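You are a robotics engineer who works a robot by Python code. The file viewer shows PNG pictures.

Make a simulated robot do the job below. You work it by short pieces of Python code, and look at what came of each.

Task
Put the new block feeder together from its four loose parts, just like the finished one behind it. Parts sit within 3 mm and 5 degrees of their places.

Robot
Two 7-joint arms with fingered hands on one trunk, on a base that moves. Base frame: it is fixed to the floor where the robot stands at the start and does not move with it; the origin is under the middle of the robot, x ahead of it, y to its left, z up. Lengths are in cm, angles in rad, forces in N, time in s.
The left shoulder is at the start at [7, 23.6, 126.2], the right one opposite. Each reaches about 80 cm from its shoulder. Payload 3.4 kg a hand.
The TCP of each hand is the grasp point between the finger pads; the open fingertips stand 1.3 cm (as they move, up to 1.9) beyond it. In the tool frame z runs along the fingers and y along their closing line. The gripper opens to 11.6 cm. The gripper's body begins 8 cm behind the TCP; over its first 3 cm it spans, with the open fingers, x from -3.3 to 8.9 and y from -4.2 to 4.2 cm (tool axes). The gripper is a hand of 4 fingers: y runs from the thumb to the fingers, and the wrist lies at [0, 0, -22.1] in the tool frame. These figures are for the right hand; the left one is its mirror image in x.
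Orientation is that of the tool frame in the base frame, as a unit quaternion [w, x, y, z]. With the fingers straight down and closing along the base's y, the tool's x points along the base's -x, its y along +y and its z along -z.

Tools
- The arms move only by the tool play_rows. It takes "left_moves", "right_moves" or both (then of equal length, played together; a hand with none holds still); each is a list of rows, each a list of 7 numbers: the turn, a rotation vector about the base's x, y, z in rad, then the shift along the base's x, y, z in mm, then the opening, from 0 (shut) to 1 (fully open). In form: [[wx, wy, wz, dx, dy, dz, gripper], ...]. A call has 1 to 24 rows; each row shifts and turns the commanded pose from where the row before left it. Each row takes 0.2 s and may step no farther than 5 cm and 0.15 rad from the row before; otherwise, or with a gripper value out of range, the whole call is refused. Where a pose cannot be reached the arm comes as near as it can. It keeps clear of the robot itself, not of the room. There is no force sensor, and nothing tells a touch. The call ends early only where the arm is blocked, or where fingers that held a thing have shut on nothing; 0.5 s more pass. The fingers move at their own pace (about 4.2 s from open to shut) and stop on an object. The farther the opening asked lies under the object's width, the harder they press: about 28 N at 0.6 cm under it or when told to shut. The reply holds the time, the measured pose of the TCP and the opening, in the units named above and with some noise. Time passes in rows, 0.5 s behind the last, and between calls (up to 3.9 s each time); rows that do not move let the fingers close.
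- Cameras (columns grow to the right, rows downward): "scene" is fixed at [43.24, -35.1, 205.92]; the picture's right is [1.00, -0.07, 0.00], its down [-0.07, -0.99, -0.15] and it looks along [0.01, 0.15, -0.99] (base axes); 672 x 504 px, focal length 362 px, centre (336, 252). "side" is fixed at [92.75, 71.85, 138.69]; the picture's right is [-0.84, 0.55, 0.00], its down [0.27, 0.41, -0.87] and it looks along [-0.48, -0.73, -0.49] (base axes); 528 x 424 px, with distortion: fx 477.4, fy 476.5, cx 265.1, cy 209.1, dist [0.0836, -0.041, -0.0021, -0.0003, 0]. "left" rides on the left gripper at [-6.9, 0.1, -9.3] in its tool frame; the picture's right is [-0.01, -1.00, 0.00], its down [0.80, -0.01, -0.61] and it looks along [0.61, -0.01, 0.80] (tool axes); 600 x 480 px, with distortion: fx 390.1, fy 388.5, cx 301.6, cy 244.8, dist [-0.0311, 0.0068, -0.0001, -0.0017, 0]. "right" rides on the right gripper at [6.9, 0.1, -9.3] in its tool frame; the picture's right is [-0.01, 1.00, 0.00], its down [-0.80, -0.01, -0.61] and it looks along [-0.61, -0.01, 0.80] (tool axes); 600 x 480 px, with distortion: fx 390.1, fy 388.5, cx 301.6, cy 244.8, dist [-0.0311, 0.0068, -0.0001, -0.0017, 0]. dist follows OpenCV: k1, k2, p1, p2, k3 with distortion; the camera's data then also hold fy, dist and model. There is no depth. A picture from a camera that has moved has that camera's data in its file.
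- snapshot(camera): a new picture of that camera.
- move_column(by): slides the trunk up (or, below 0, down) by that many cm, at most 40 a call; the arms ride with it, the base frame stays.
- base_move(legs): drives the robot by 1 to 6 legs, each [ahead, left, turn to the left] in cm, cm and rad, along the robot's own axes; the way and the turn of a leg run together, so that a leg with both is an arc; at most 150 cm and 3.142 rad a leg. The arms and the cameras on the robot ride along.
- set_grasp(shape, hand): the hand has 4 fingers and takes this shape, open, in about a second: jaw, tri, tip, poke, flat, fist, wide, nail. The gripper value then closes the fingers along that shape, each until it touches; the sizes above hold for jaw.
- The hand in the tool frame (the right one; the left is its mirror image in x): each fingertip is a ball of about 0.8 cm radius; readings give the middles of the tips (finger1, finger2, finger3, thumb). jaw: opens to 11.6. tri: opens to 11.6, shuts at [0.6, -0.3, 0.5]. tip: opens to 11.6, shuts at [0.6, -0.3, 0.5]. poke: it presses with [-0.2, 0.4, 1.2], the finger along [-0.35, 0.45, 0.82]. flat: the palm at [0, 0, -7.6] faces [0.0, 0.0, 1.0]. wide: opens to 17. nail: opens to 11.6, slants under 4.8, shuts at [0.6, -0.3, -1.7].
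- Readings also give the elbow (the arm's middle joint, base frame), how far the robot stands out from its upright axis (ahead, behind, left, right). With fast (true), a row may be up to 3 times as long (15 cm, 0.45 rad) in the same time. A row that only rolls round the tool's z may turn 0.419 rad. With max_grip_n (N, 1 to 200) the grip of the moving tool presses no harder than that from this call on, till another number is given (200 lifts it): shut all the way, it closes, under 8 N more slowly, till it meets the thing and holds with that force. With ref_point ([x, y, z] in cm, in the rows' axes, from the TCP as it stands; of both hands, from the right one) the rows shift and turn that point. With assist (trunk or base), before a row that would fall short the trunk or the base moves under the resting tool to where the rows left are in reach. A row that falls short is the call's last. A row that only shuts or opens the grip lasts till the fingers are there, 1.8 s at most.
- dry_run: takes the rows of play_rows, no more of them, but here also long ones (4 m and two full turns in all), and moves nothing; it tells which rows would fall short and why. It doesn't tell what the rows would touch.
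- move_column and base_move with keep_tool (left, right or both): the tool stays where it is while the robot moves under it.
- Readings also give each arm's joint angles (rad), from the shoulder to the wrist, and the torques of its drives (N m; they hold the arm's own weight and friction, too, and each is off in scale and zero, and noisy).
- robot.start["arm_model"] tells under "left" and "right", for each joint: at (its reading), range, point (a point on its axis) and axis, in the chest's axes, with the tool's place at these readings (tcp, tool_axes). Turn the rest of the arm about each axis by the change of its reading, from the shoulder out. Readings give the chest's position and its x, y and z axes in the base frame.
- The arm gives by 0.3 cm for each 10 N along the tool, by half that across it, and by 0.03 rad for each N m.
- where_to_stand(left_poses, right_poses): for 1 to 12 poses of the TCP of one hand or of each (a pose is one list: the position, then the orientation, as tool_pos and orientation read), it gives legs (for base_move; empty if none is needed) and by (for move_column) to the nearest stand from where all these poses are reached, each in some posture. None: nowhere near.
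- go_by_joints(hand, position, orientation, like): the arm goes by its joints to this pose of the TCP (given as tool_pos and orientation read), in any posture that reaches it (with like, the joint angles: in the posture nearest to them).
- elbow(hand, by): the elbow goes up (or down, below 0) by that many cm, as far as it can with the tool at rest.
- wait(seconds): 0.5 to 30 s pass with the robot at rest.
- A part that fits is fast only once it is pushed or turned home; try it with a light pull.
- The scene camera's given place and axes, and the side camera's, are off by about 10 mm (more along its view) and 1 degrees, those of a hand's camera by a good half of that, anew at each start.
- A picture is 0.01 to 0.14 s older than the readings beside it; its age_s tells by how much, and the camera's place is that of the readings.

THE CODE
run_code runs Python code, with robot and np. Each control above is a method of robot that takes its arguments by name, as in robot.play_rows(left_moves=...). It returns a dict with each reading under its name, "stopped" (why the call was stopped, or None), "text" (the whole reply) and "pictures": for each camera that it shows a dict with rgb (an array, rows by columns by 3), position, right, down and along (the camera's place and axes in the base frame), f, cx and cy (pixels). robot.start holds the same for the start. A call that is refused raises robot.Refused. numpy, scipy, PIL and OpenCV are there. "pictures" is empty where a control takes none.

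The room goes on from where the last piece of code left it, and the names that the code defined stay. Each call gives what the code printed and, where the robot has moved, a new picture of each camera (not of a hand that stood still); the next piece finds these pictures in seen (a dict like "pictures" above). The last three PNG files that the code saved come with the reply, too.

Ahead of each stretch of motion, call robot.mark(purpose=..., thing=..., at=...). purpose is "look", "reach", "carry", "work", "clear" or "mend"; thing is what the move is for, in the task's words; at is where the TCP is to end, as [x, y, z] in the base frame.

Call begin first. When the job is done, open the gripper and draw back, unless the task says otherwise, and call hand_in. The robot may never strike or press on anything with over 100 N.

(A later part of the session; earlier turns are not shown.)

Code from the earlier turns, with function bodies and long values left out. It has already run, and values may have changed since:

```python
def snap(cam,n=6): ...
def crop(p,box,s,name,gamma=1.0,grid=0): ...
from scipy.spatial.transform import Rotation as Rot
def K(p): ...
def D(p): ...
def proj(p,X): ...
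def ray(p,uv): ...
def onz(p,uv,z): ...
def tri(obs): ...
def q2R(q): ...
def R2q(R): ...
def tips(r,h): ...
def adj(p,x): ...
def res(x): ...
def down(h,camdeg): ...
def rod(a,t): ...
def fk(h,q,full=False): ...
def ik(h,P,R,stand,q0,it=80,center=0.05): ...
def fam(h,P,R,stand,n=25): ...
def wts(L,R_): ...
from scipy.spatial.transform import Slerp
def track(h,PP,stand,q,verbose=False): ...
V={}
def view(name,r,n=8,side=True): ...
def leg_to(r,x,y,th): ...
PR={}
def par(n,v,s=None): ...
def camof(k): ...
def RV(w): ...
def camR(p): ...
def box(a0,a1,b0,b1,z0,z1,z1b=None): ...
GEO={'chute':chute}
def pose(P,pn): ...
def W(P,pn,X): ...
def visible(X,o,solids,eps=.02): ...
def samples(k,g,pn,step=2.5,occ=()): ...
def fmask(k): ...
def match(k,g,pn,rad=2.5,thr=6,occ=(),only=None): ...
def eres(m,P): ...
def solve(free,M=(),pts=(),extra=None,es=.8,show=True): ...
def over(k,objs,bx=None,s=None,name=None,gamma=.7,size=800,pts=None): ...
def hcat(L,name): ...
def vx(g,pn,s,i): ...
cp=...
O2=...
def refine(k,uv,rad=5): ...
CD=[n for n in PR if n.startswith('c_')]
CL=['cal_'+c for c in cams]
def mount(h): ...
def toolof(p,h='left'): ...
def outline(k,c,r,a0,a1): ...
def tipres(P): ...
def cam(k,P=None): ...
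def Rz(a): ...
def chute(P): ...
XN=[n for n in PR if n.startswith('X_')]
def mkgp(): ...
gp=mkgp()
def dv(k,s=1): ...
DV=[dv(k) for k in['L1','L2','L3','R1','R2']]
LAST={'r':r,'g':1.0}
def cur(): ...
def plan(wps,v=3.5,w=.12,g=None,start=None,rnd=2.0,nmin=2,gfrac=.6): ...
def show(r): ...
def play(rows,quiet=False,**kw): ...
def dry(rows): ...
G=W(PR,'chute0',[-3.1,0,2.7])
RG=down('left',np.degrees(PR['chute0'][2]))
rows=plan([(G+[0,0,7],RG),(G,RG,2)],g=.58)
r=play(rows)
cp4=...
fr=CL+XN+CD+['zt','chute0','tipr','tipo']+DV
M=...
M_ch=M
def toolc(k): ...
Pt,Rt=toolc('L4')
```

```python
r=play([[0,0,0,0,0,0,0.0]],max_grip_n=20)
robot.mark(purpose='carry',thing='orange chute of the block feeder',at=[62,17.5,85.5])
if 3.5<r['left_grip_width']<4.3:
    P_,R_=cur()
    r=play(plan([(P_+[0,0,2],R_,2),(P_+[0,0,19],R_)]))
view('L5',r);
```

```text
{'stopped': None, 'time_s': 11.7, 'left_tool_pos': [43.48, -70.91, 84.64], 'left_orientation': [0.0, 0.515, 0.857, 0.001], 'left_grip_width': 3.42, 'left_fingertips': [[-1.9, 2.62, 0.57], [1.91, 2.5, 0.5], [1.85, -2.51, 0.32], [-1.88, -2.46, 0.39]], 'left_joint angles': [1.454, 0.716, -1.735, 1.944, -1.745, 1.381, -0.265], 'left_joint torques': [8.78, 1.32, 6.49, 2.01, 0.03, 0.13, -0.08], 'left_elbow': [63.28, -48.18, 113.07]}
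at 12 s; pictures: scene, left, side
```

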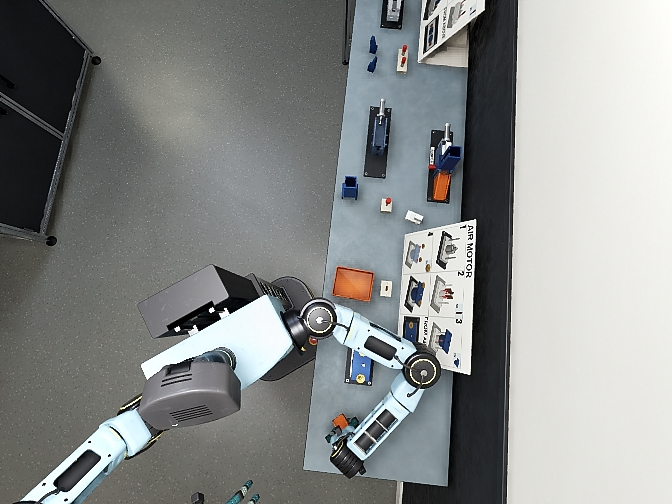

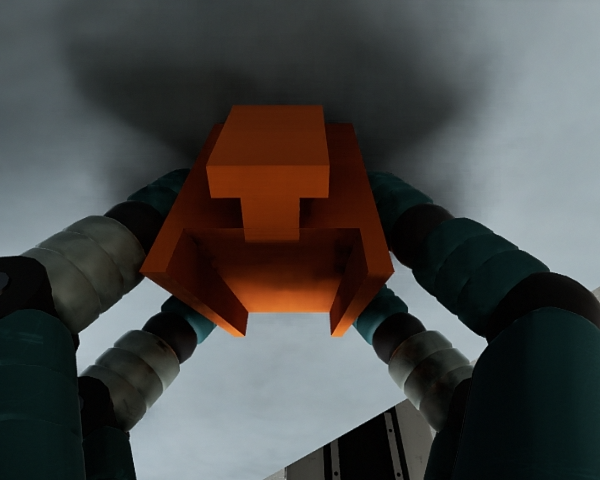

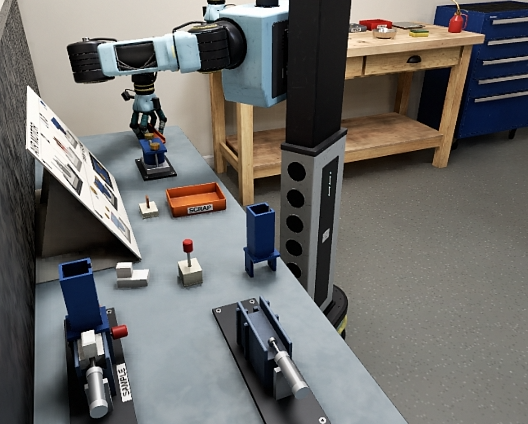

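```python
P_,R_=cur()
r=play(plan([(P_+[0,0,2],R_,2),(P_+[0,0,19],R_)]))
view('L6',r);
def fitpose(k,g,pn,rads=(12,6,3,2),thr=4,occ=(),show=True,only=None):
    ks=[k] if isinstance(k,str) else k
    for i,rad in enumerate(rads):
        M=[match(kk,g,pn,rad=rad,thr=thr,occ=occ,only=only) for kk in ks]; solve([pn],M,es=max(.8,rad/3),show=show and i==len(rads)-1)
    return M
def setpose(pn,t,R):
    z=R[:,2]; ax=np.cross([0,0,1],z); s=np.linalg.norm(ax); w=ax/(s+1e-12)*np.arctan2(s,z[2]); Q=RV(w).T@R
    PR[pn]=np.r_[t,w[:2],np.arctan2(Q[1,0],Q[0,0])]
def inhand(k,pn):
    Pt,Rt=toolc(k); t,R=pose(PR,pn); return Rt.T@(t-Pt),Rt.T@R
def fromhand(k,pn,H):
    Pt,Rt=toolc(k); setpose(pn,Pt+Rt@H[0],Rt@H[1])
H=inhand('L4','chute0'); fromhand('L6','chute6',H); fitpose('L6','chute','chute6'); H6=inhand('L6','chute6'); print(H,H6)
over('L6',[('chute','chute6')],name='a.png');
```

```text
{'stopped': None, 'time_s': 13.9, 'left_tool_pos': [43.4, -70.92, 103.62], 'left_orientation': [0.0, 0.515, 0.857, 0.0], 'left_grip_width': 3.42, 'left_fingertips': [[-1.9, 2.62, 0.57], [1.91, 2.5, 0.5], [1.85, -2.51, 0.32], [-1.88, -2.46, 0.39]], 'left_joint angles': [1.766, 0.723, -1.478, 1.943, -1.354, 1.721, -0.276], 'left_joint torques': [8.6, 0.15, 6.31, -0.07, 0.02, 0.22, -0.12], 'left_elbow': [63.22, -47.71, 120.6]}

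chute6 [ 44.981 -73.554 101.197  -0.007   0.006  -1.067] ± [0.003 0.003 0.003 0.    0.001 0.001]
[('L6', 'chute', 672, 0.11)]
(array([-3.193, -0.038,  2.636]), array([[-1.   ,  0.003,  0.001],
       [ 0.003,  1.   ,  0.001],
       [-0.001,  0.001, -1.   ]])) (array([-3.2  ,  0.087,  2.565]), array([[-1.   ,  0.015,  0.004],
       [ 0.015,  1.   ,  0.009],
       [-0.004,  0.009, -1.   ]]))
at 14 s; pictures: scene, left, side, a.png
```

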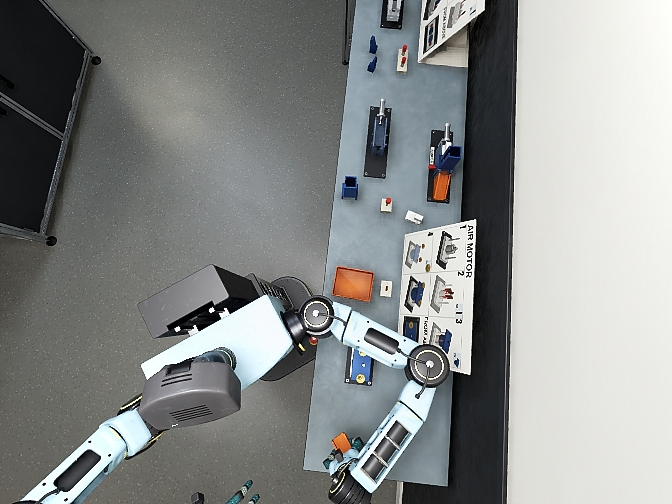

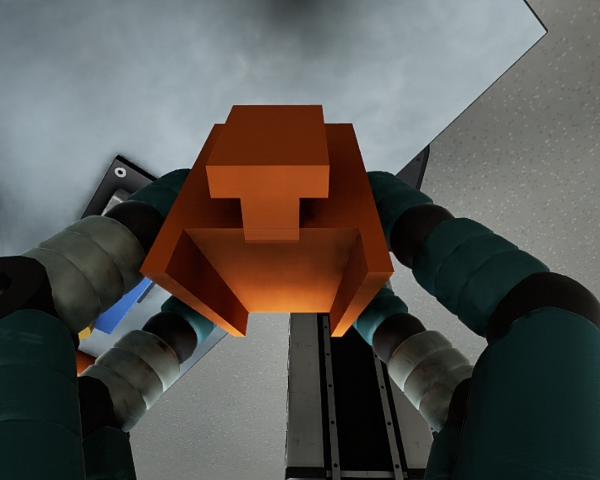

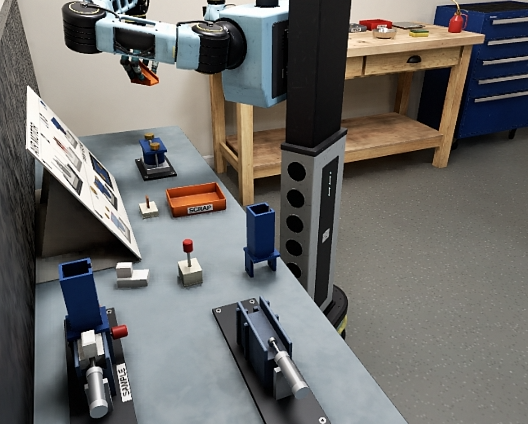

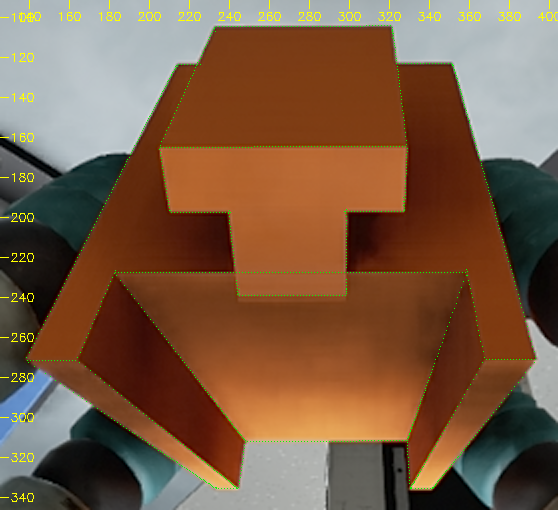

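```python
lg=leg_to(r,20,3,-.18); print(lg)
r=robot.base_move(legs=[lg]); LAST['r']=r; show(r); print(r['robot x, y, heading'],r['right_tool_pos'])
view('L7',r); V['R7']=snap('right',8)
```

```text
[-21.677271111884306, 37.25705532908224, 0.952]
{'stopped': None, 'time_s': 17.2, 'left_tool_pos': [62.98, 7.33, 103.75], 'left_orientation': [0.001, 0.062, 0.998, 0.002], 'left_grip_width': 3.42, 'left_fingertips': [[-1.9, 2.62, 0.57], [1.91, 2.5, 0.5], [1.85, -2.51, 0.32], [-1.88, -2.46, 0.39]], 'left_joint angles': [1.766, 0.721, -1.478, 1.941, -1.354, 1.723, -0.274], 'left_joint torques': [8.09, 0.23, 6.27, -0.04, -0.12, 0.02, -0.08], 'left_elbow': [55.5, 36.16, 121.09]}
[20.11, 2.72, -0.172] [52.47, -22.53, 107.07]
at 17 s; pictures: scene, right, left, side
```

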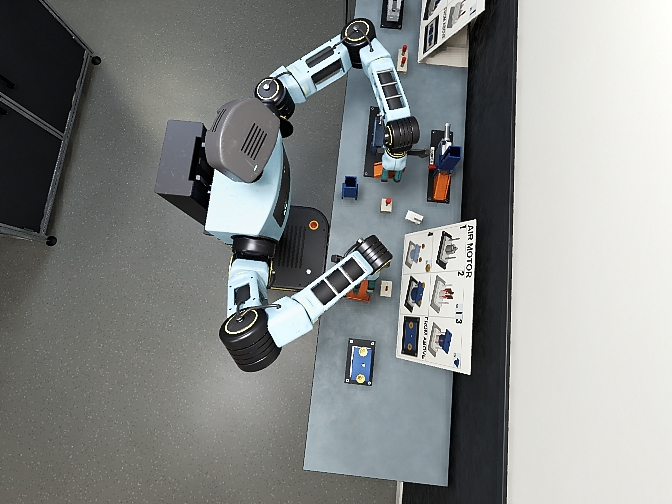

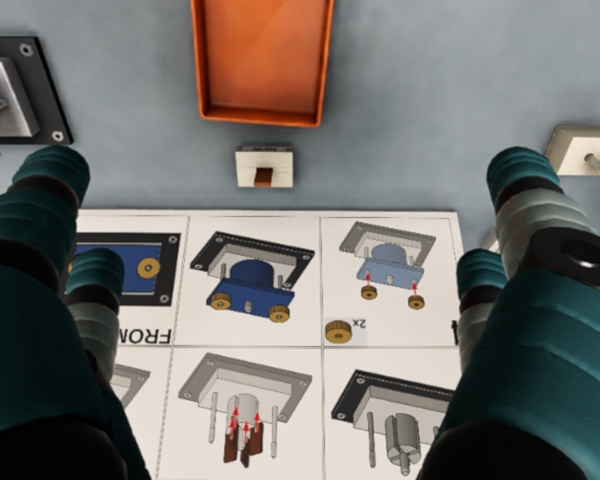

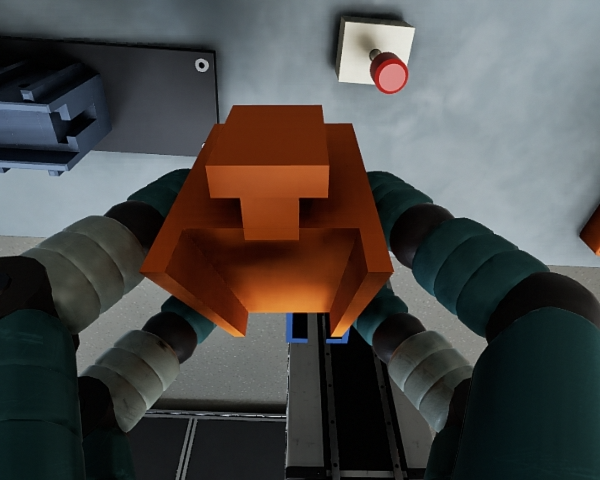

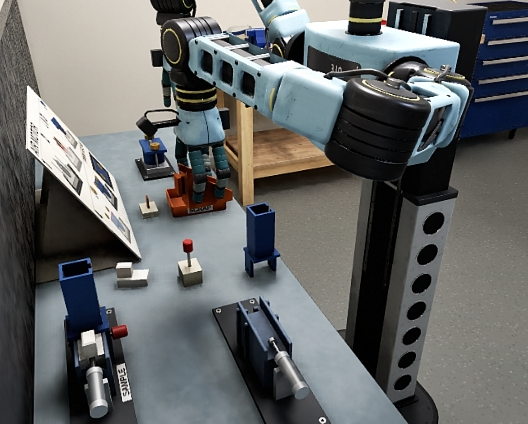

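```python
crop(V['L7'],(0,25,140,185),7,'a.png',.55,10)
c7=cam('L7'); cs=cam('SD0')
for n in['screwFL','screwFR','screwBL','rodhead','sscrew']: print(n,PR['X_'+n])
print(onz(c7,refine('L7',(201.5,65.5),9),82.6))
```

```text
screwFL [58.48  14.88  82.736]
screwFR [64.592 13.785 82.769]
screwBL [63.225 40.363 82.674]
rodhead [64.629 30.401 89.301]
sscrew [80.319  3.685 82.788]
[64.49  13.721 82.6  ]
at 17 s; pictures: a.png
```

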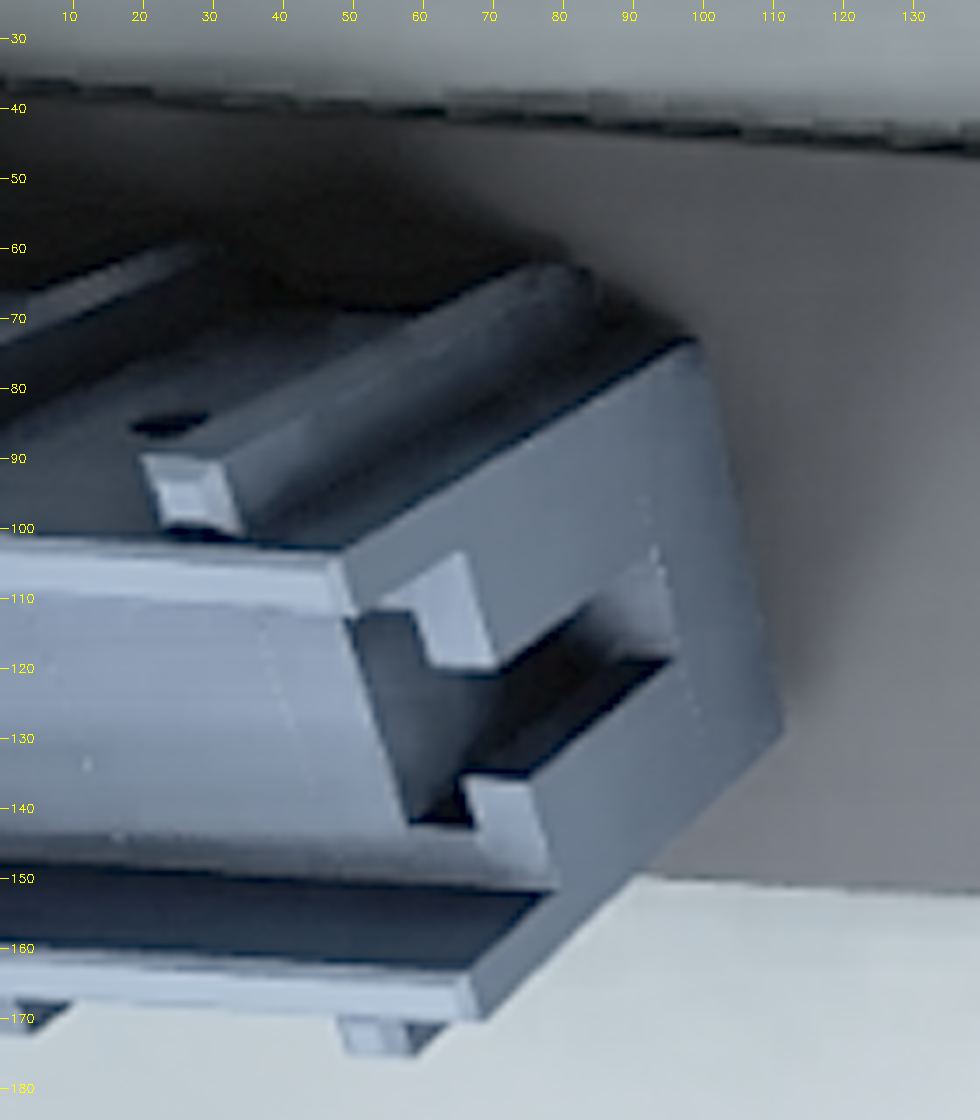

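```python
FN='p0 p1 pw pt L W t hf hw sl sn sw sd sb r1 r2 rw rp rh'.split()
def feeder(P):
    p0,p1,pw,pt,L,W,t,hf,hw,sl,sn,sw,sd,sb,r1,r2,rw,rp,rh=[P['f_'+n] for n in FN]; w=W-t
    return np.array([box(-p0,p1,-pw,pw,0,pt),box(0,L,-W,-w,pt,hw),box(0,L,w,W,pt,hw),box(sd,L,-w,w,pt,hf),box(0,sd,-w,w,pt,sb),
      box(0,sl,-w,-sn,sb,hf),box(0,sl,sn,w,sb,hf),box(sl,sd,-w,-sw,sb,hf),box(sl,sd,sw,w,sb,hf),
      box(r1-rw,r1,-W-rp,-W,pt,rh),box(r1-rw,r1,W,W+rp,pt,rh),box(r2,r2+rw,-W-rp,-W,pt,rh),box(r2,r2+rw,W,W+rp,pt,rh)])
GEO['feeder']=feeder
for n,v in zip(FN,[8.5,19.3,4,.6,11.5,2,.4,6,7.5,.5,.6,1.1,1.3,2.6,1.3,4.3,.5,.5,7]): par('f_'+n,v,1.)
FD=['f_'+n for n in FN]
par('fd',[62.9,21.8,1.389])
fv=lambda s,i:vx('feeder','fd',s,i)
fp=[('L7',fv(1,4),(47.5,103.3)),('L7',fv(2,7),(68,170)),('L7',fv(1,0),(99,72.7)),('L7',fv(2,3),(111.5,129)),('L7',fv(1,7),(50.5,112.5)),('L7',fv(5,7),(70.5,120.3)),('L7',fv(5,6),(60.5,120)),('L7',fv(6,4),(75,136)),('L7',fv(6,5),(65.3,135.3)),('L7',fv(6,7),(79,152)),('L7',fv(8,5),(58,142)),('L7',fv(6,0),(96,118.5)),
('L7',fv(9,4),(31,90)),('L7',fv(9,5),(19.5,89.3)),('L7',fv(10,6),(49,175)),('L7',fv(10,7),(58.7,175.3)),('L7',fv(11,0),(30,59.5)),('L7',fv(0,4),(214,52)),
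('SD0',fv(1,4),(236.3,301.7)),('SD0',fv(2,7),(261,295.3)),('SD0',fv(1,5),(263.7,351)),('SD0',fv(2,6),(291.5,342)),('SD0',fv(3,5),(267,360)),('SD0',fv(0,4),(211.5,308.5)),('SD0',fv(0,7),(254.3,297.3)),('SD0',fv(11,5),(244.3,325.3)),('SD0',fv(9,5),(236.3,310.3)),('SD0',fv(12,7),(277.3,314.3)),
('SC0',fv(0,6),(369.6,105.7)),('SC0',fv(0,5),(391.2,107.6))]
O2['screwFR']['L7']=refine('L7',(201.5,65.5),9); O2['pintop']['L7']=(393,77.5)
O2['am1']['R7']=refine('R7',(26,49),9); O2['am2']['R7']=refine('R7',(57,135),8); O2['sign1']['R7']=(457,212)
gp=mkgp(); DV+=[dv('L7'),dv('R7')]
solve(FD+['fd'],pts=fp,show=False)
fr=CL+XN+CD+FD+['zt','chute0','fd','tipr','tipo']+DV
solve(fr,M_ch,pts=gp+fp,extra=tipres,show=False)
for it in range(2):
    M=[match('L7','feeder','fd',rad=2),match('SD0','feeder','fd',rad=1.5)]
    solve(FD+['fd'],M,pts=fp,show=it==1)
hcat([over('L7',[('feeder','fd')],bx=(0,25,140,185),s=6),over('SD0',[('feeder','fd')],s=6)],'a.png')
```

```text
f_p0=8.177±0.014; f_p1=19.358±0.175; f_pw=3.967±0.007; f_pt=0.825±0.024; f_L=11.055±0.044; f_W=2.096±0.006; f_t=0.478±0.009; f_hf=6.171±0.021; f_hw=7.994±0.020; f_sl=0.584±0.021; f_sn=0.536±0.010; f_sw=1.048±0.023; f_sd=1.248±0.017; f_sb=2.775±0.053; f_r1=1.559±0.019; f_r2=4.456±0.026; f_rw=0.618±0.019; f_rp=0.599±0.009; f_rh=7.632±0.025
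fd [62.85  21.425  1.385] ± [0.006 0.012 0.001]
[('L7', 'feeder', 567, 0.16), ('SD0', 'feeder', 229, 0.2)]
at 17 s; pictures: a.png
```

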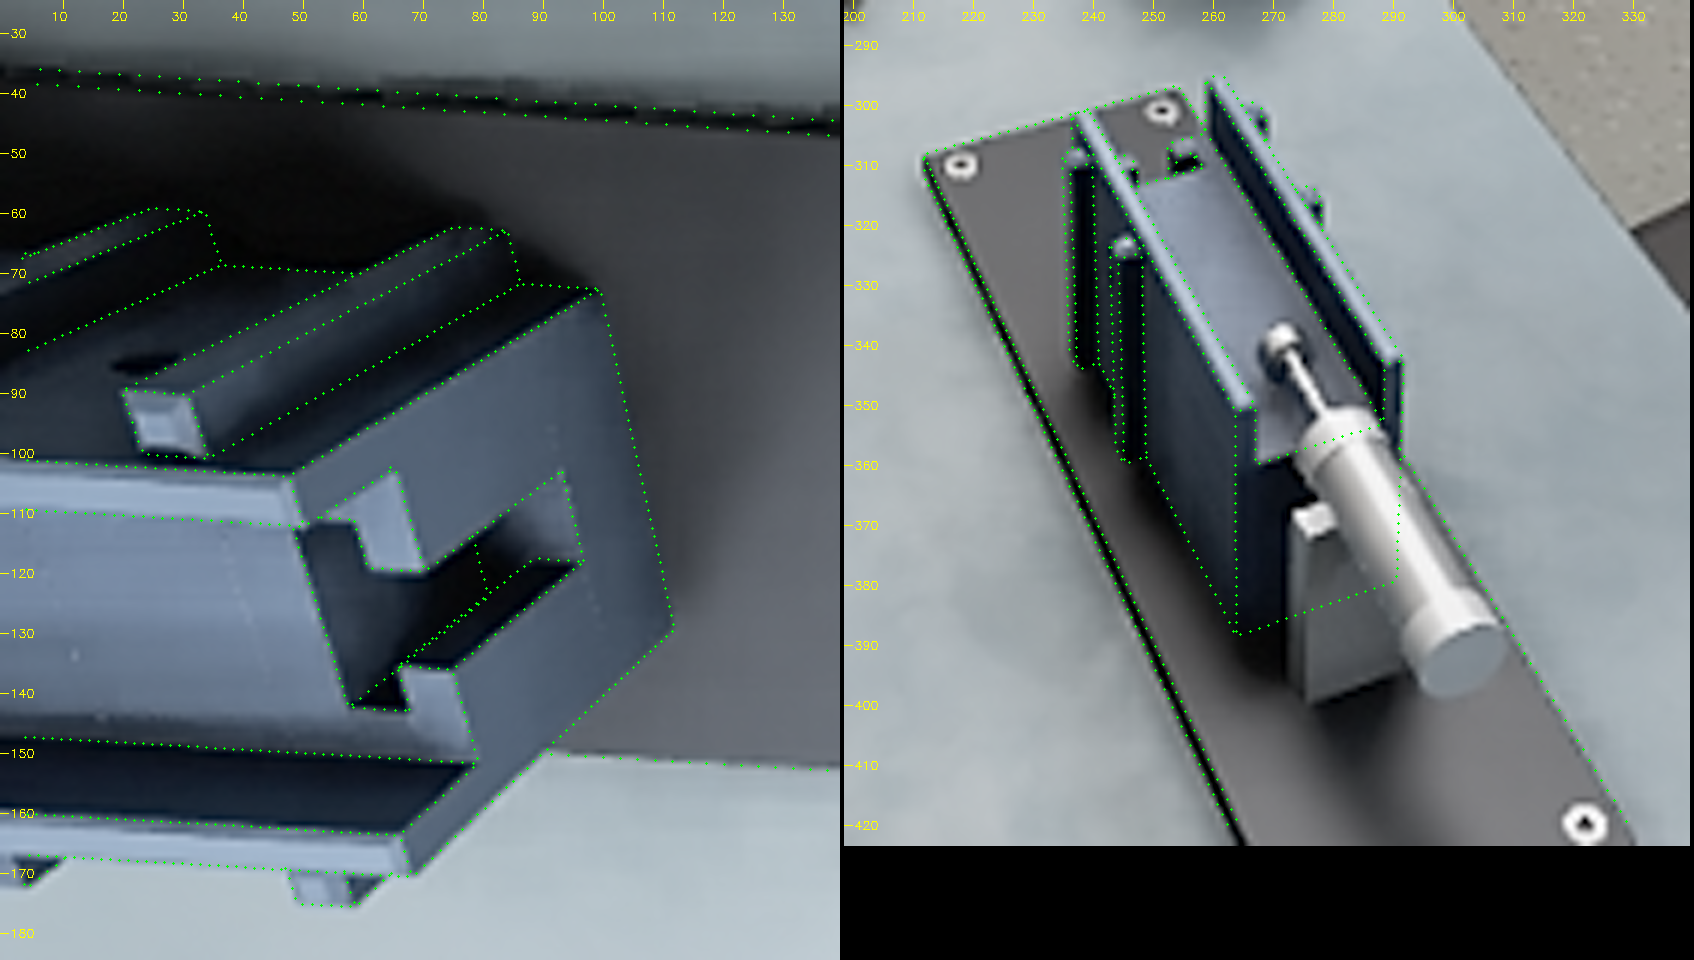

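```python
def toolfor(H,pn,loc,Rloc=np.eye(3)):
    t,R=pose(PR,pn); Ro=R@Rloc; Rt=Ro@H[1].T; return t+R@np.array(loc,float)-Rt@H[0],Rt
fromhand('L7','chute7',H6); fitpose('L7','chute','chute7',rads=(3,2),show=False); H7=inhand('L7','chute7'); print(H7)
w1=toolfor(H7,'fd',[-2.0,0,10]); w2=toolfor(H7,'fd',[-.8,0,5.0]); print(w1[0],w2[0])
rows=plan([w1,w2+(2,)],w=.14); dry(rows)
robot.mark(purpose='carry',thing='orange chute of the block feeder',at=toolfor(H7,'fd',[-.05,0,.8])[0].tolist())
r=play(rows); view('L8',r)
fromhand('L8','chute8',H7); fitpose('L8','chute','chute8',rads=(3,2))
over('L8',[('feeder','fd'),('chute','chute8')],bx=(130,0,450,200),s=4,name='a.png',gamma=.55);
```

```text
(array([-3.2  ,  0.09 ,  2.569]), array([[-1.   ,  0.015,  0.004],
       [ 0.015,  1.   ,  0.009],
       [-0.004,  0.009, -1.   ]]))
[61.957 16.311 94.569] [62.178 17.49  89.569]
16 every row is in reach
left fingertips at the last pose, as now bent (base frame): [[60.0, 19.8, 89.1], [59.3, 16.1, 89.1], [64.2, 15.1, 89.1], [64.9, 18.8, 89.1]]
{'stopped': None, 'time_s': 20.8, 'left_tool_pos': [62.11, 17.48, 89.56], 'left_orientation': [-0.005, -0.631, 0.776, 0.001], 'left_grip_width': 3.42, 'left_fingertips': [[-1.9, 2.62, 0.57], [1.91, 2.5, 0.5], [1.85, -2.51, 0.32], [-1.88, -2.46, 0.39]], 'left_joint angles': [1.571, 1.114, -1.716, 2.168, -1.646, 1.449, 1.03], 'left_joint torques': [6.27, 1.06, 6.04, 1.88, -0.15, 0.07, -0.04], 'left_elbow': [49.6, 45.23, 115.55]}

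chute8 [62.558 20.498 86.924 -0.001  0.001  1.381] ± [0.003 0.003 0.003 0.    0.001 0.001]
[('L8', 'chute', 658, 0.1)]
at 21 s; pictures: scene, left, side, a.png
```

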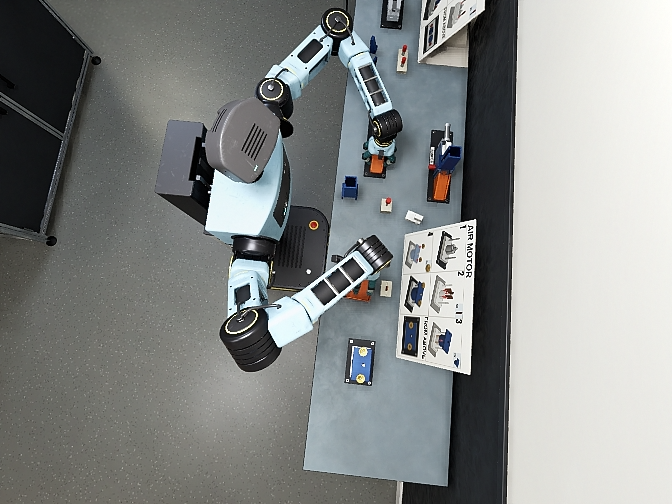

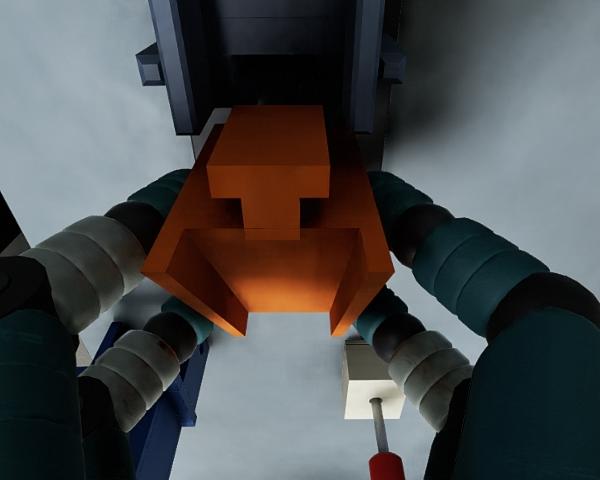

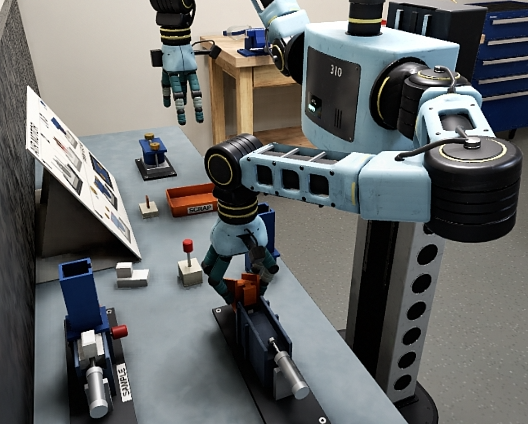

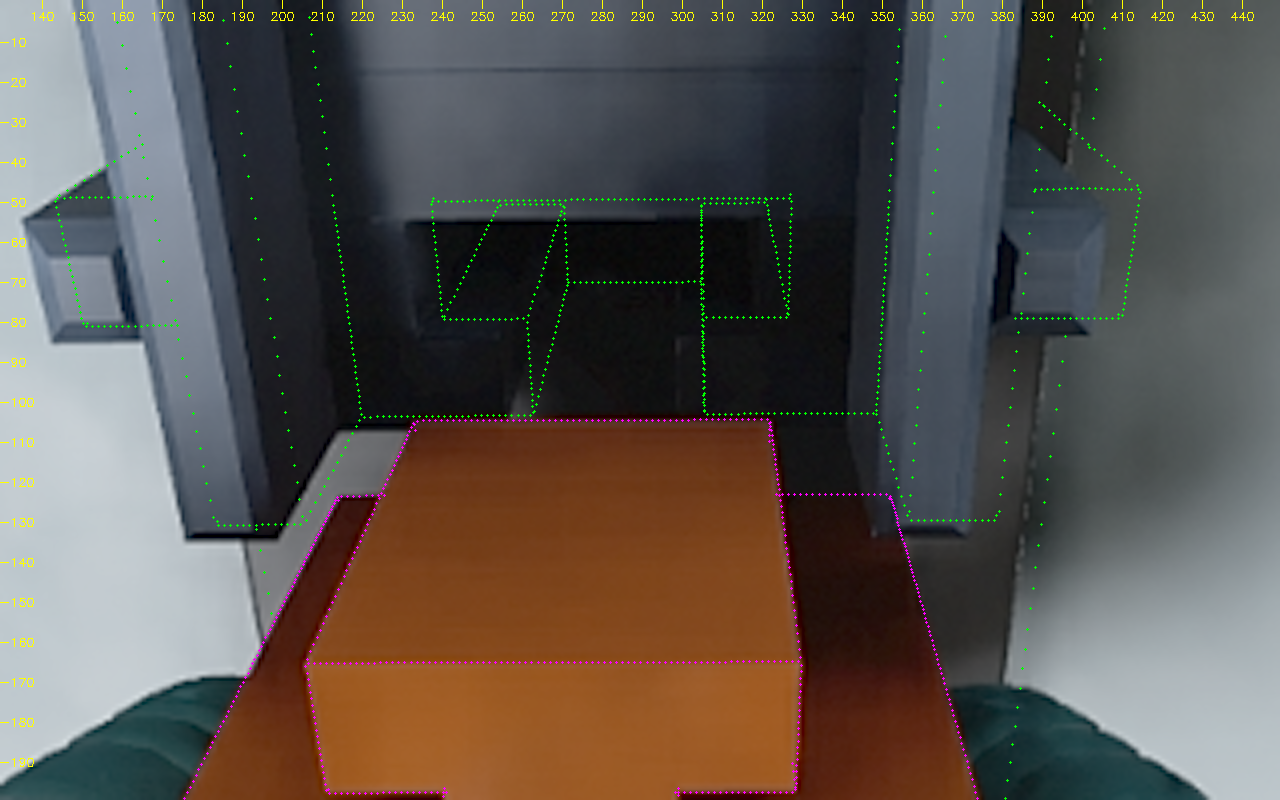

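```python
p=snap('left',24); V['L8']['f32']=p['f32']
a=V['L8']['f32']; crop(np.clip(a*2.2,0,255),(130,0,420,150),6,'a.png',.6,10);
```

```text
at 21 s; pictures: a.png
```

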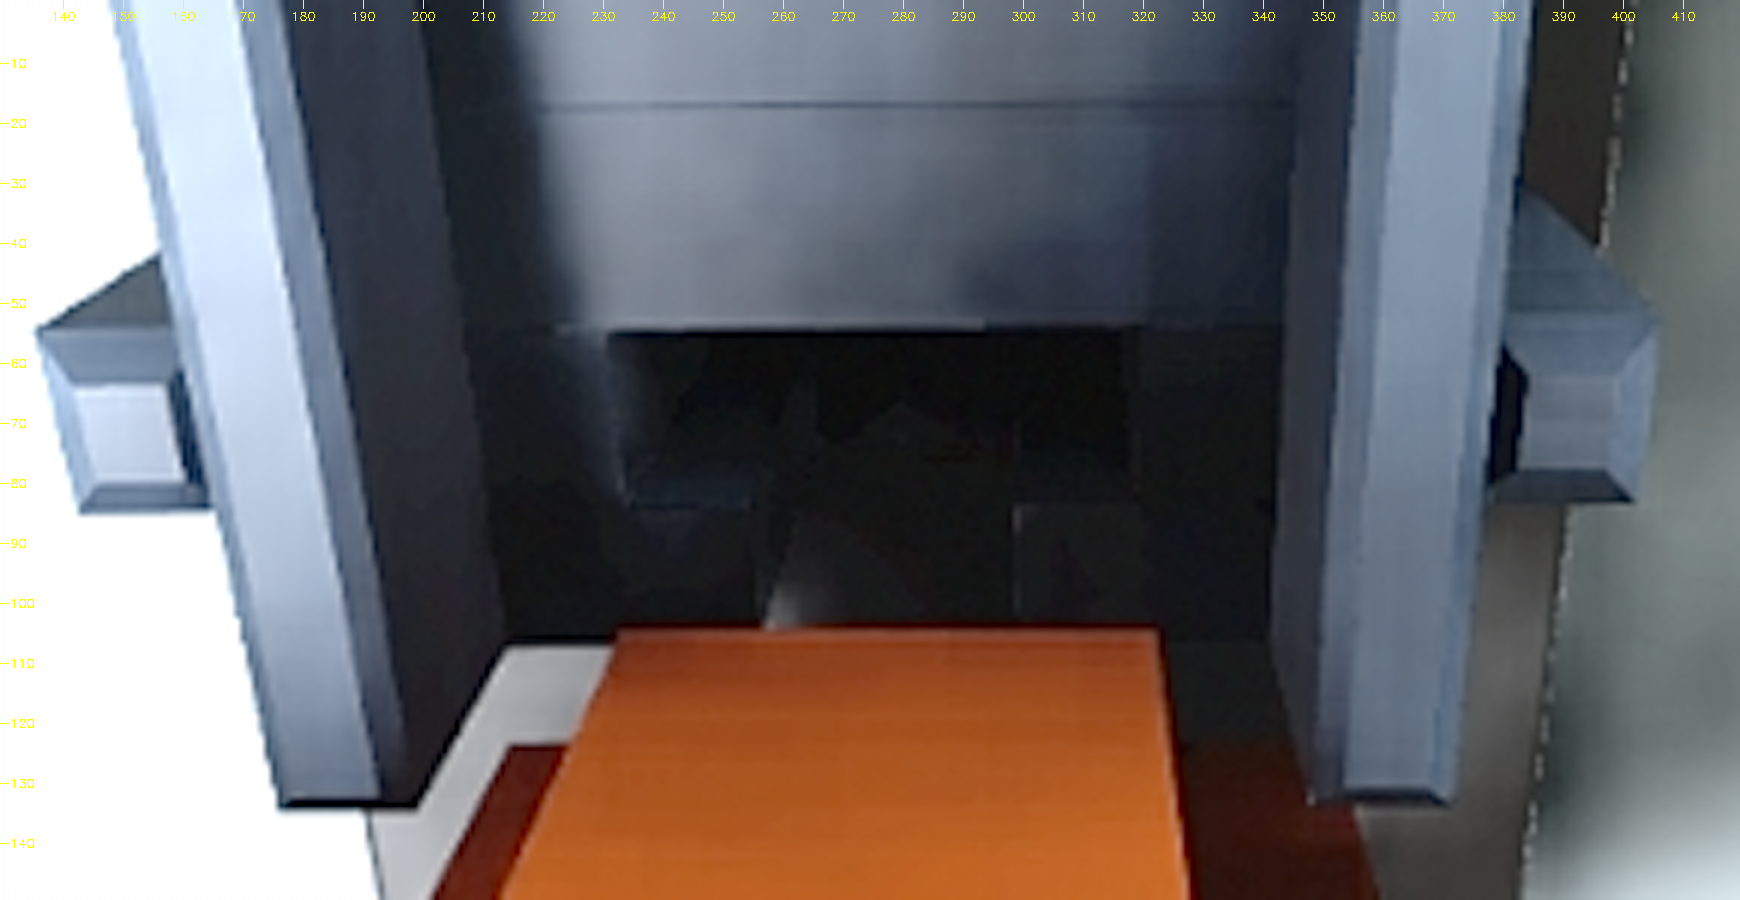

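```python
_feeder=feeder
def cap(b,c,up=True):
    b=np.array(b); t=b[4:] if up else b[:4]; s=np.sign(t[:,:2]-t[:,:2].mean(0)); u=t+np.c_[-s*c,np.full(4,c if up else -c)]
    return np.vstack([t,u] if up else [u,t])
def feeder2(P):
    B=_feeder(P); return np.concatenate([B,[cap(B[i],.1) for i in(1,2,9,10,11,12)]])
GEO['feeder']=feeder2
fp8=[('L8',fv(2,7),(175.7,134.3)),('L8',fv(2,4),(199,134)),('L8',fv(1,7),(347.7,133.3)),('L8',fv(1,4),(371.3,133)),('L8',fv(6,7),(213.5,107)),('L8',fv(5,4),(341.3,106.3)),('L8',fv(8,5),(231,55)),('L8',fv(7,6),(319,54)),('L8',fv(6,5),(254.5,84)),('L8',fv(5,6),(298.5,83.5)),
('L8',fv(10,6),(135.3,54.5)),('L8',fv(10,7),(142.5,85)),('L8',fv(9,5),(406.3,52.5)),('L8',fv(9,4),(402,83.2))]
O2['pinhole']['L8']=(376,401.5); gp=mkgp(); DV.append(dv('L8'))
fr=CL+XN+CD+FD+['zt','chute0','fd','tipr','tipo']+DV
solve(fr,M_ch,pts=gp+fp+fp8*2,extra=tipres,show=False)
fromhand('L8','chute8',H7)
M_fd=[match('L7','feeder','fd',rad=1.5),match('SD0','feeder','fd',rad=1.5),match('L8','feeder','fd',rad=2,thr=2.5,occ=[('chute','chute8')])]
solve(fr,M_ch+M_fd,pts=gp+fp+fp8,extra=tipres)
fromhand('L8','chute8',H7); fitpose('L8','chute','chute8',rads=(5,3,2),show=False)
def rel(a,b):
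    t,R=pose(PR,a); t2,R2=pose(PR,b); return R.T@(t2-t),Rot.from_matrix(R.T@R2).as_rotvec()
print(rel('fd','chute8'))
over('L8',[('feeder','fd'),('chute','chute8')],bx=(130,0,450,160),s=4,name='a.png',gamma=.5);
```

```text
c_L=7.482±0.019; c_W=2.012±0.004; c_t=0.408±0.003; c_h0=0.481±0.023; c_h1=5.351±0.021; c_rim=1.208±0.005; c_nw=0.509±0.003; c_nl=0.605±0.005; c_tw=1.017±0.003; c_tl=1.222±0.005; c_th=5.300±0.022; c_tb=2.161±0.021; f_p0=8.166±0.022; f_p1=19.311±0.243; f_pw=3.958±0.010; f_pt=0.899±0.041; f_L=11.000±0.052; f_W=2.100±0.005; f_t=0.502±0.002; f_hf=6.246±0.038; f_hw=8.049±0.038; f_sl=0.569±0.008; f_sn=0.538±0.006; f_sw=1.031±0.007; f_sd=1.238±0.005; f_sb=2.830±0.052; f_r1=1.550±0.006; f_r2=4.554±0.053; f_rw=0.604±0.004; f_rp=0.596±0.004; f_rh=7.705±0.038; zt=81.946±0.067; tipr=0.792±0.019
cal_scene [ 0.263 -0.954 -0.932  0.022  0.001  0.012] ± [0.393 0.346 0.253 0.003 0.003 0.002]
cal_side [-0.027  0.48   0.527  0.014 -0.003 -0.001] ± [0.14  0.154 0.149 0.002 0.002 0.001]
cal_right [ 0.287  0.159 -0.401 -0.001  0.008 -0.009] ± [0.022 0.038 0.054 0.001 0.001 0.001]
cal_left [ 0.412 -0.612  0.393  0.004  0.005  0.003] ± [0.017 0.034 0.051 0.001 0.001 0.001]
chute0 [ 44.876 -73.736  -1.079] ± [0.033 0.037 0.001]
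fd [62.739 21.374  1.385] ± [0.04  0.04  0.001]
tipo [0.043 0.017] ± [0.025 0.046]
d_L1 [ 0.015  0.019 -0.008 -0.     0.    -0.   ] ± [0.045 0.043 0.046 0.001 0.001 0.001]
d_L2 [-0.003  0.002 -0.008 -0.    -0.    -0.   ] ± [0.037 0.039 0.043 0.001 0.001 0.001]
d_L3 [ 0.002 -0.013 -0.032  0.    -0.     0.   ] ± [0.034 0.036 0.041 0.001 0.001 0.001]
d_R1 [ 0.02   0.015  0.033 -0.     0.001 -0.   ] ± [0.041 0.04  0.046 0.001 0.001 0.001]
d_R2 [-0.028  0.015  0.02  -0.    -0.001  0.   ] ± [0.045 0.043 0.047 0.001 0.001 0.001]
d_L4 [-0.01   0.042  0.025  0.    -0.    -0.001] ± [0.032 0.034 0.033 0.001 0.001 0.001]
d_L7 [-0.005  0.053  0.041 -0.     0.001 -0.   ] ± [0.04  0.035 0.04  0.001 0.001 0.001]
d_R7 [ 0.011 -0.008  0.024  0.     0.     0.   ] ± [0.043 0.041 0.046 0.001 0.001 0.001]
d_L8 [ 0.065 -0.021 -0.014 -0.     0.     0.   ] ± [0.037 0.037 0.035 0.001 0.001 0.001]
[('L2', 'chute', 145, 0.09), ('L3', 'chute', 198, 0.1), ('R1', 'chute', 194, 0.14), ('R2', 'chute', 148, 0.15), ('L4', 'chute', 730, 0.09), ('L7', 'feeder', 661, 0.16), ('SD0', 'feeder', 332, 0.28), ('L8', 'feeder', 531, 0.11)]
(array([-0.893, -0.051,  4.944]), array([ 0.   ,  0.001, -0.004]))
at 21 s; pictures: a.png
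```

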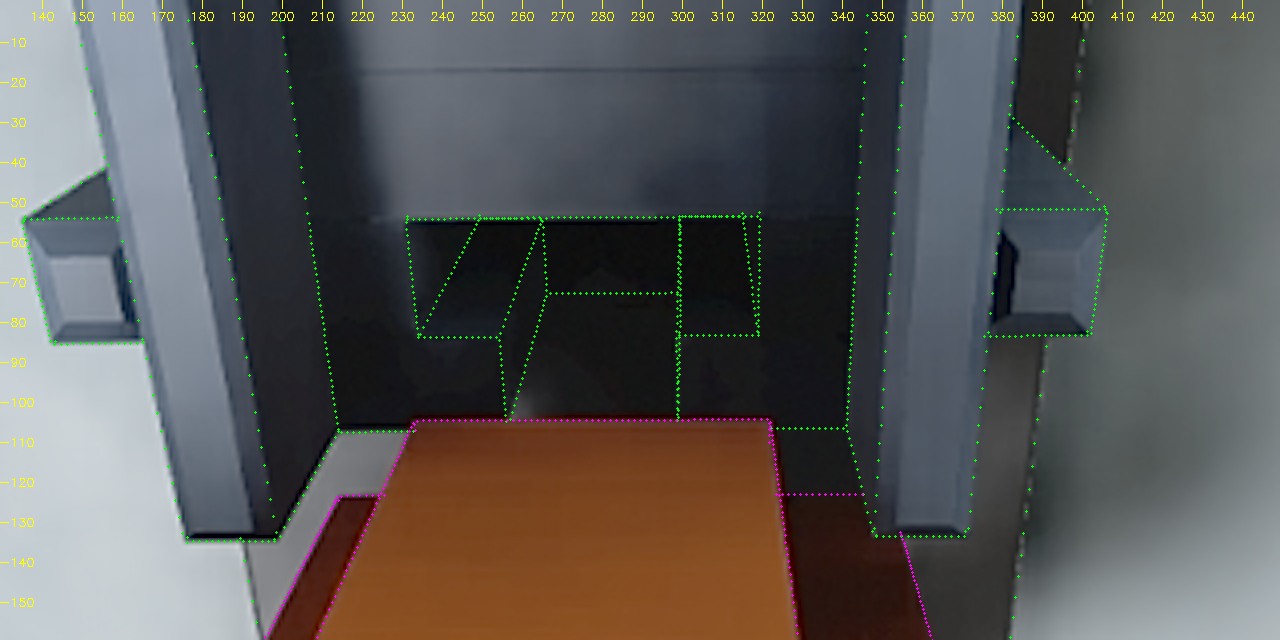

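```python
def moveobj(k,pn,base,locs,Rloc=np.eye(3),v=1.0,go=True,rot=True,**kw):
    H=inhand(k,pn); st_=toolc(k)
    if not rot: Rloc=pose(PR,base)[1].T@pose(PR,pn)[1]
    rows=plan([toolfor(H,base,l,Rloc) for l in locs],v=v,start=st_,**kw)
    return play(rows) if go else rows
def measure(k,g,pn,H,r,n=12,rads=(5,3,2),fthr=2.5,occ=(),s=1.5,only=None):
    if r is not None: view(k,r,n)
    dv(k,s); fromhand(k,pn,H); fitpose(k,g,pn,rads=rads,show=False,occ=[('feeder','fd')]+list(occ),only=only); H=inhand(k,pn)
    for rad in(6,3,2):
        m=match(k,'feeder','fd',rad=rad,thr=fthr,occ=[(g,pn)]+list(occ)); solve(['d_'+k],[m],es=max(.8,rad/3),show=rad==2); fromhand(k,pn,H)
    print('in hand',H[0],Rot.from_matrix(H[1]@np.diag([-1,1,-1])).as_rotvec(),'rel',*rel('fd',pn))
    return H
H8=inhand('L8','chute8')
r=moveobj('L8','chute8','fd',[[-.025,0,4.3]],v=.6)
H9=measure('L9','chute','chute9',H8,r)
over('L9',[('feeder','fd'),('chute','chute9')],bx=(110,20,450,220),s=4,name='a.png',gamma=.5);
```

```text
{'stopped': None, 'time_s': 22.0, 'left_tool_pos': [62.23, 18.29, 88.85], 'left_orientation': [-0.005, -0.635, 0.773, 0.001], 'left_grip_width': 3.42, 'left_fingertips': [[-1.9, 2.62, 0.57], [1.91, 2.5, 0.5], [1.85, -2.51, 0.32], [-1.88, -2.46, 0.39]], 'left_joint angles': [1.557, 1.14, -1.723, 2.166, -1.662, 1.435, 1.012], 'left_joint torques': [6.28, 1.26, 5.68, 1.38, -0.24, 0.25, -0.07], 'left_elbow': [48.92, 45.61, 115.44]}

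d_L9 [-0.06  -0.033  0.011 -0.002  0.001  0.   ] ± [0.006 0.009 0.005 0.001 0.001 0.001]
[('L9', 'feeder', 500, 0.1)]
in hand [-3.183  0.08   2.592] [ 0.008 -0.006 -0.014] rel [-0.043 -0.004  4.303] [-0.001  0.004  0.004]
at 22 s; pictures: scene, left, side, a.png
```

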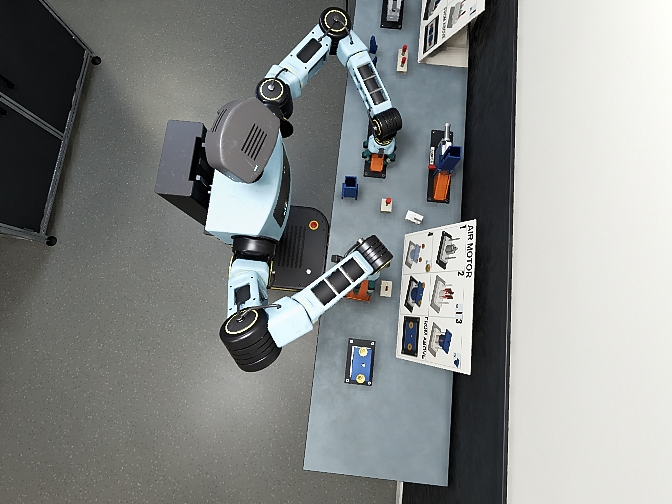

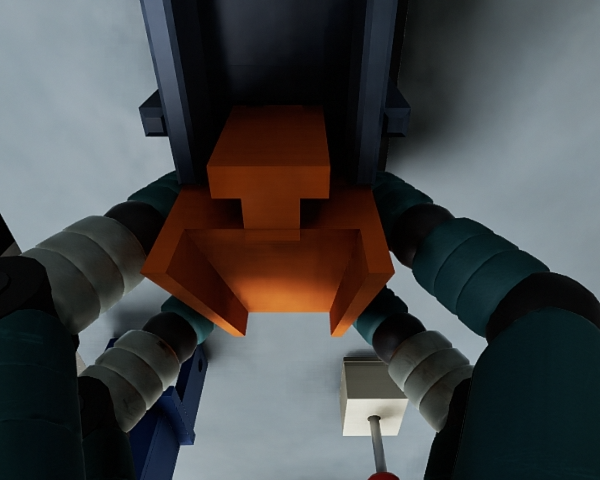

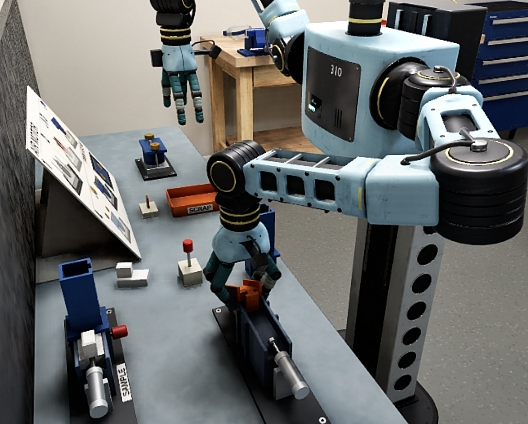

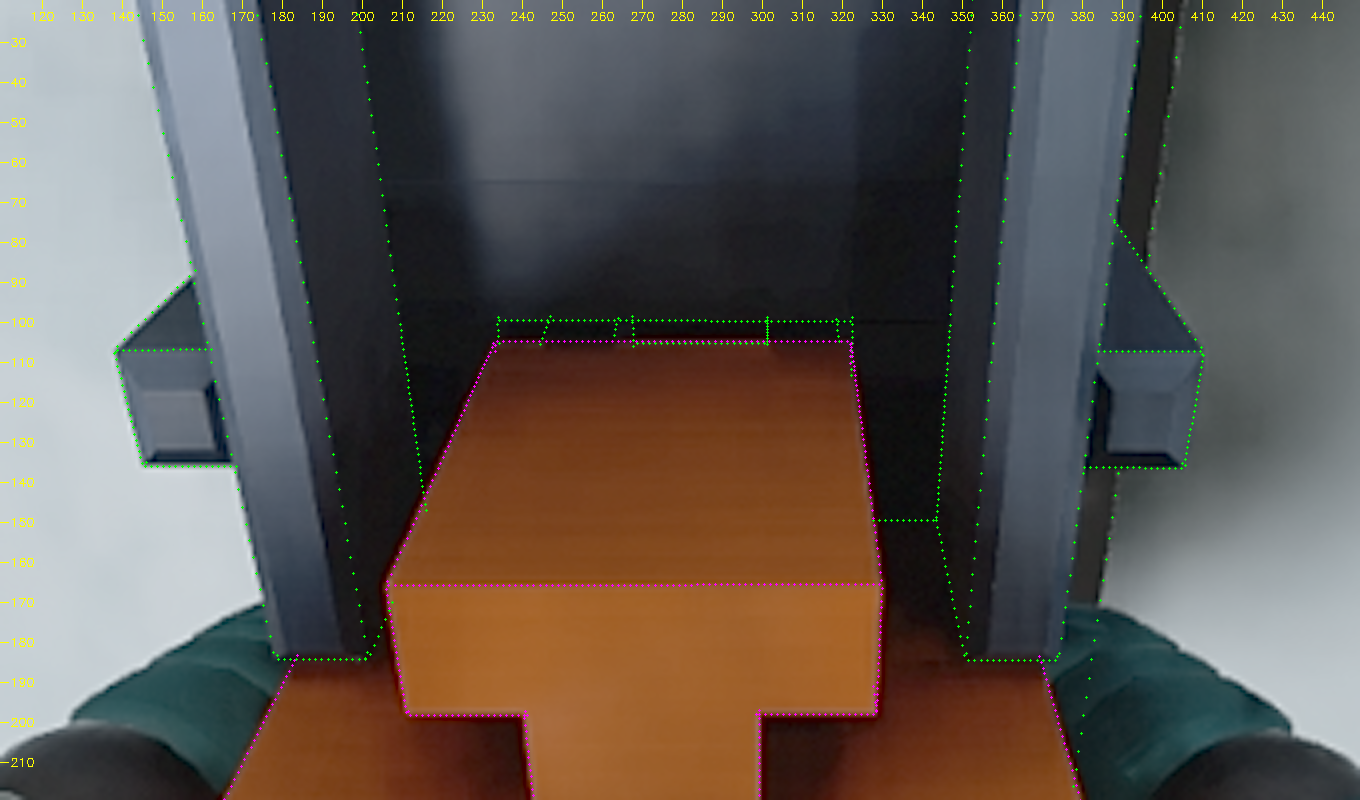

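```python
r=moveobj('L9','chute9','fd',[[-.015,0,4.2],[-.015,0,3.5]],v=.35,rot=False)
H10=measure('L10','chute','chute10',H9,r)
over('L10',[('feeder','fd'),('chute','chute10')],bx=(110,20,450,220),s=3,name='a.png',gamma=.5);
```

```text
{'stopped': None, 'time_s': 23.1, 'left_tool_pos': [62.32, 18.34, 88.12], 'left_orientation': [-0.006, -0.635, 0.773, 0.001], 'left_grip_width': 3.42, 'left_fingertips': [[-1.9, 2.62, 0.57], [1.91, 2.5, 0.5], [1.85, -2.51, 0.32], [-1.88, -2.46, 0.39]], 'left_joint angles': [1.543, 1.136, -1.731, 2.161, -1.677, 1.421, 1.012], 'left_joint torques': [6.2, 0.82, 5.76, 1.63, -0.2, 0.18, -0.01], 'left_elbow': [48.97, 45.54, 115.32]}

d_L10 [-0.059  0.078  0.073  0.001  0.001  0.001] ± [0.006 0.009 0.005 0.001 0.001 0.001]
[('L10', 'feeder', 564, 0.12)]
in hand [-3.183  0.081  2.594] [ 0.008 -0.006 -0.014] rel [-0.023  0.012  3.582] [-0.    -0.     0.004]
at 23 s; pictures: scene, left, side, a.png
```

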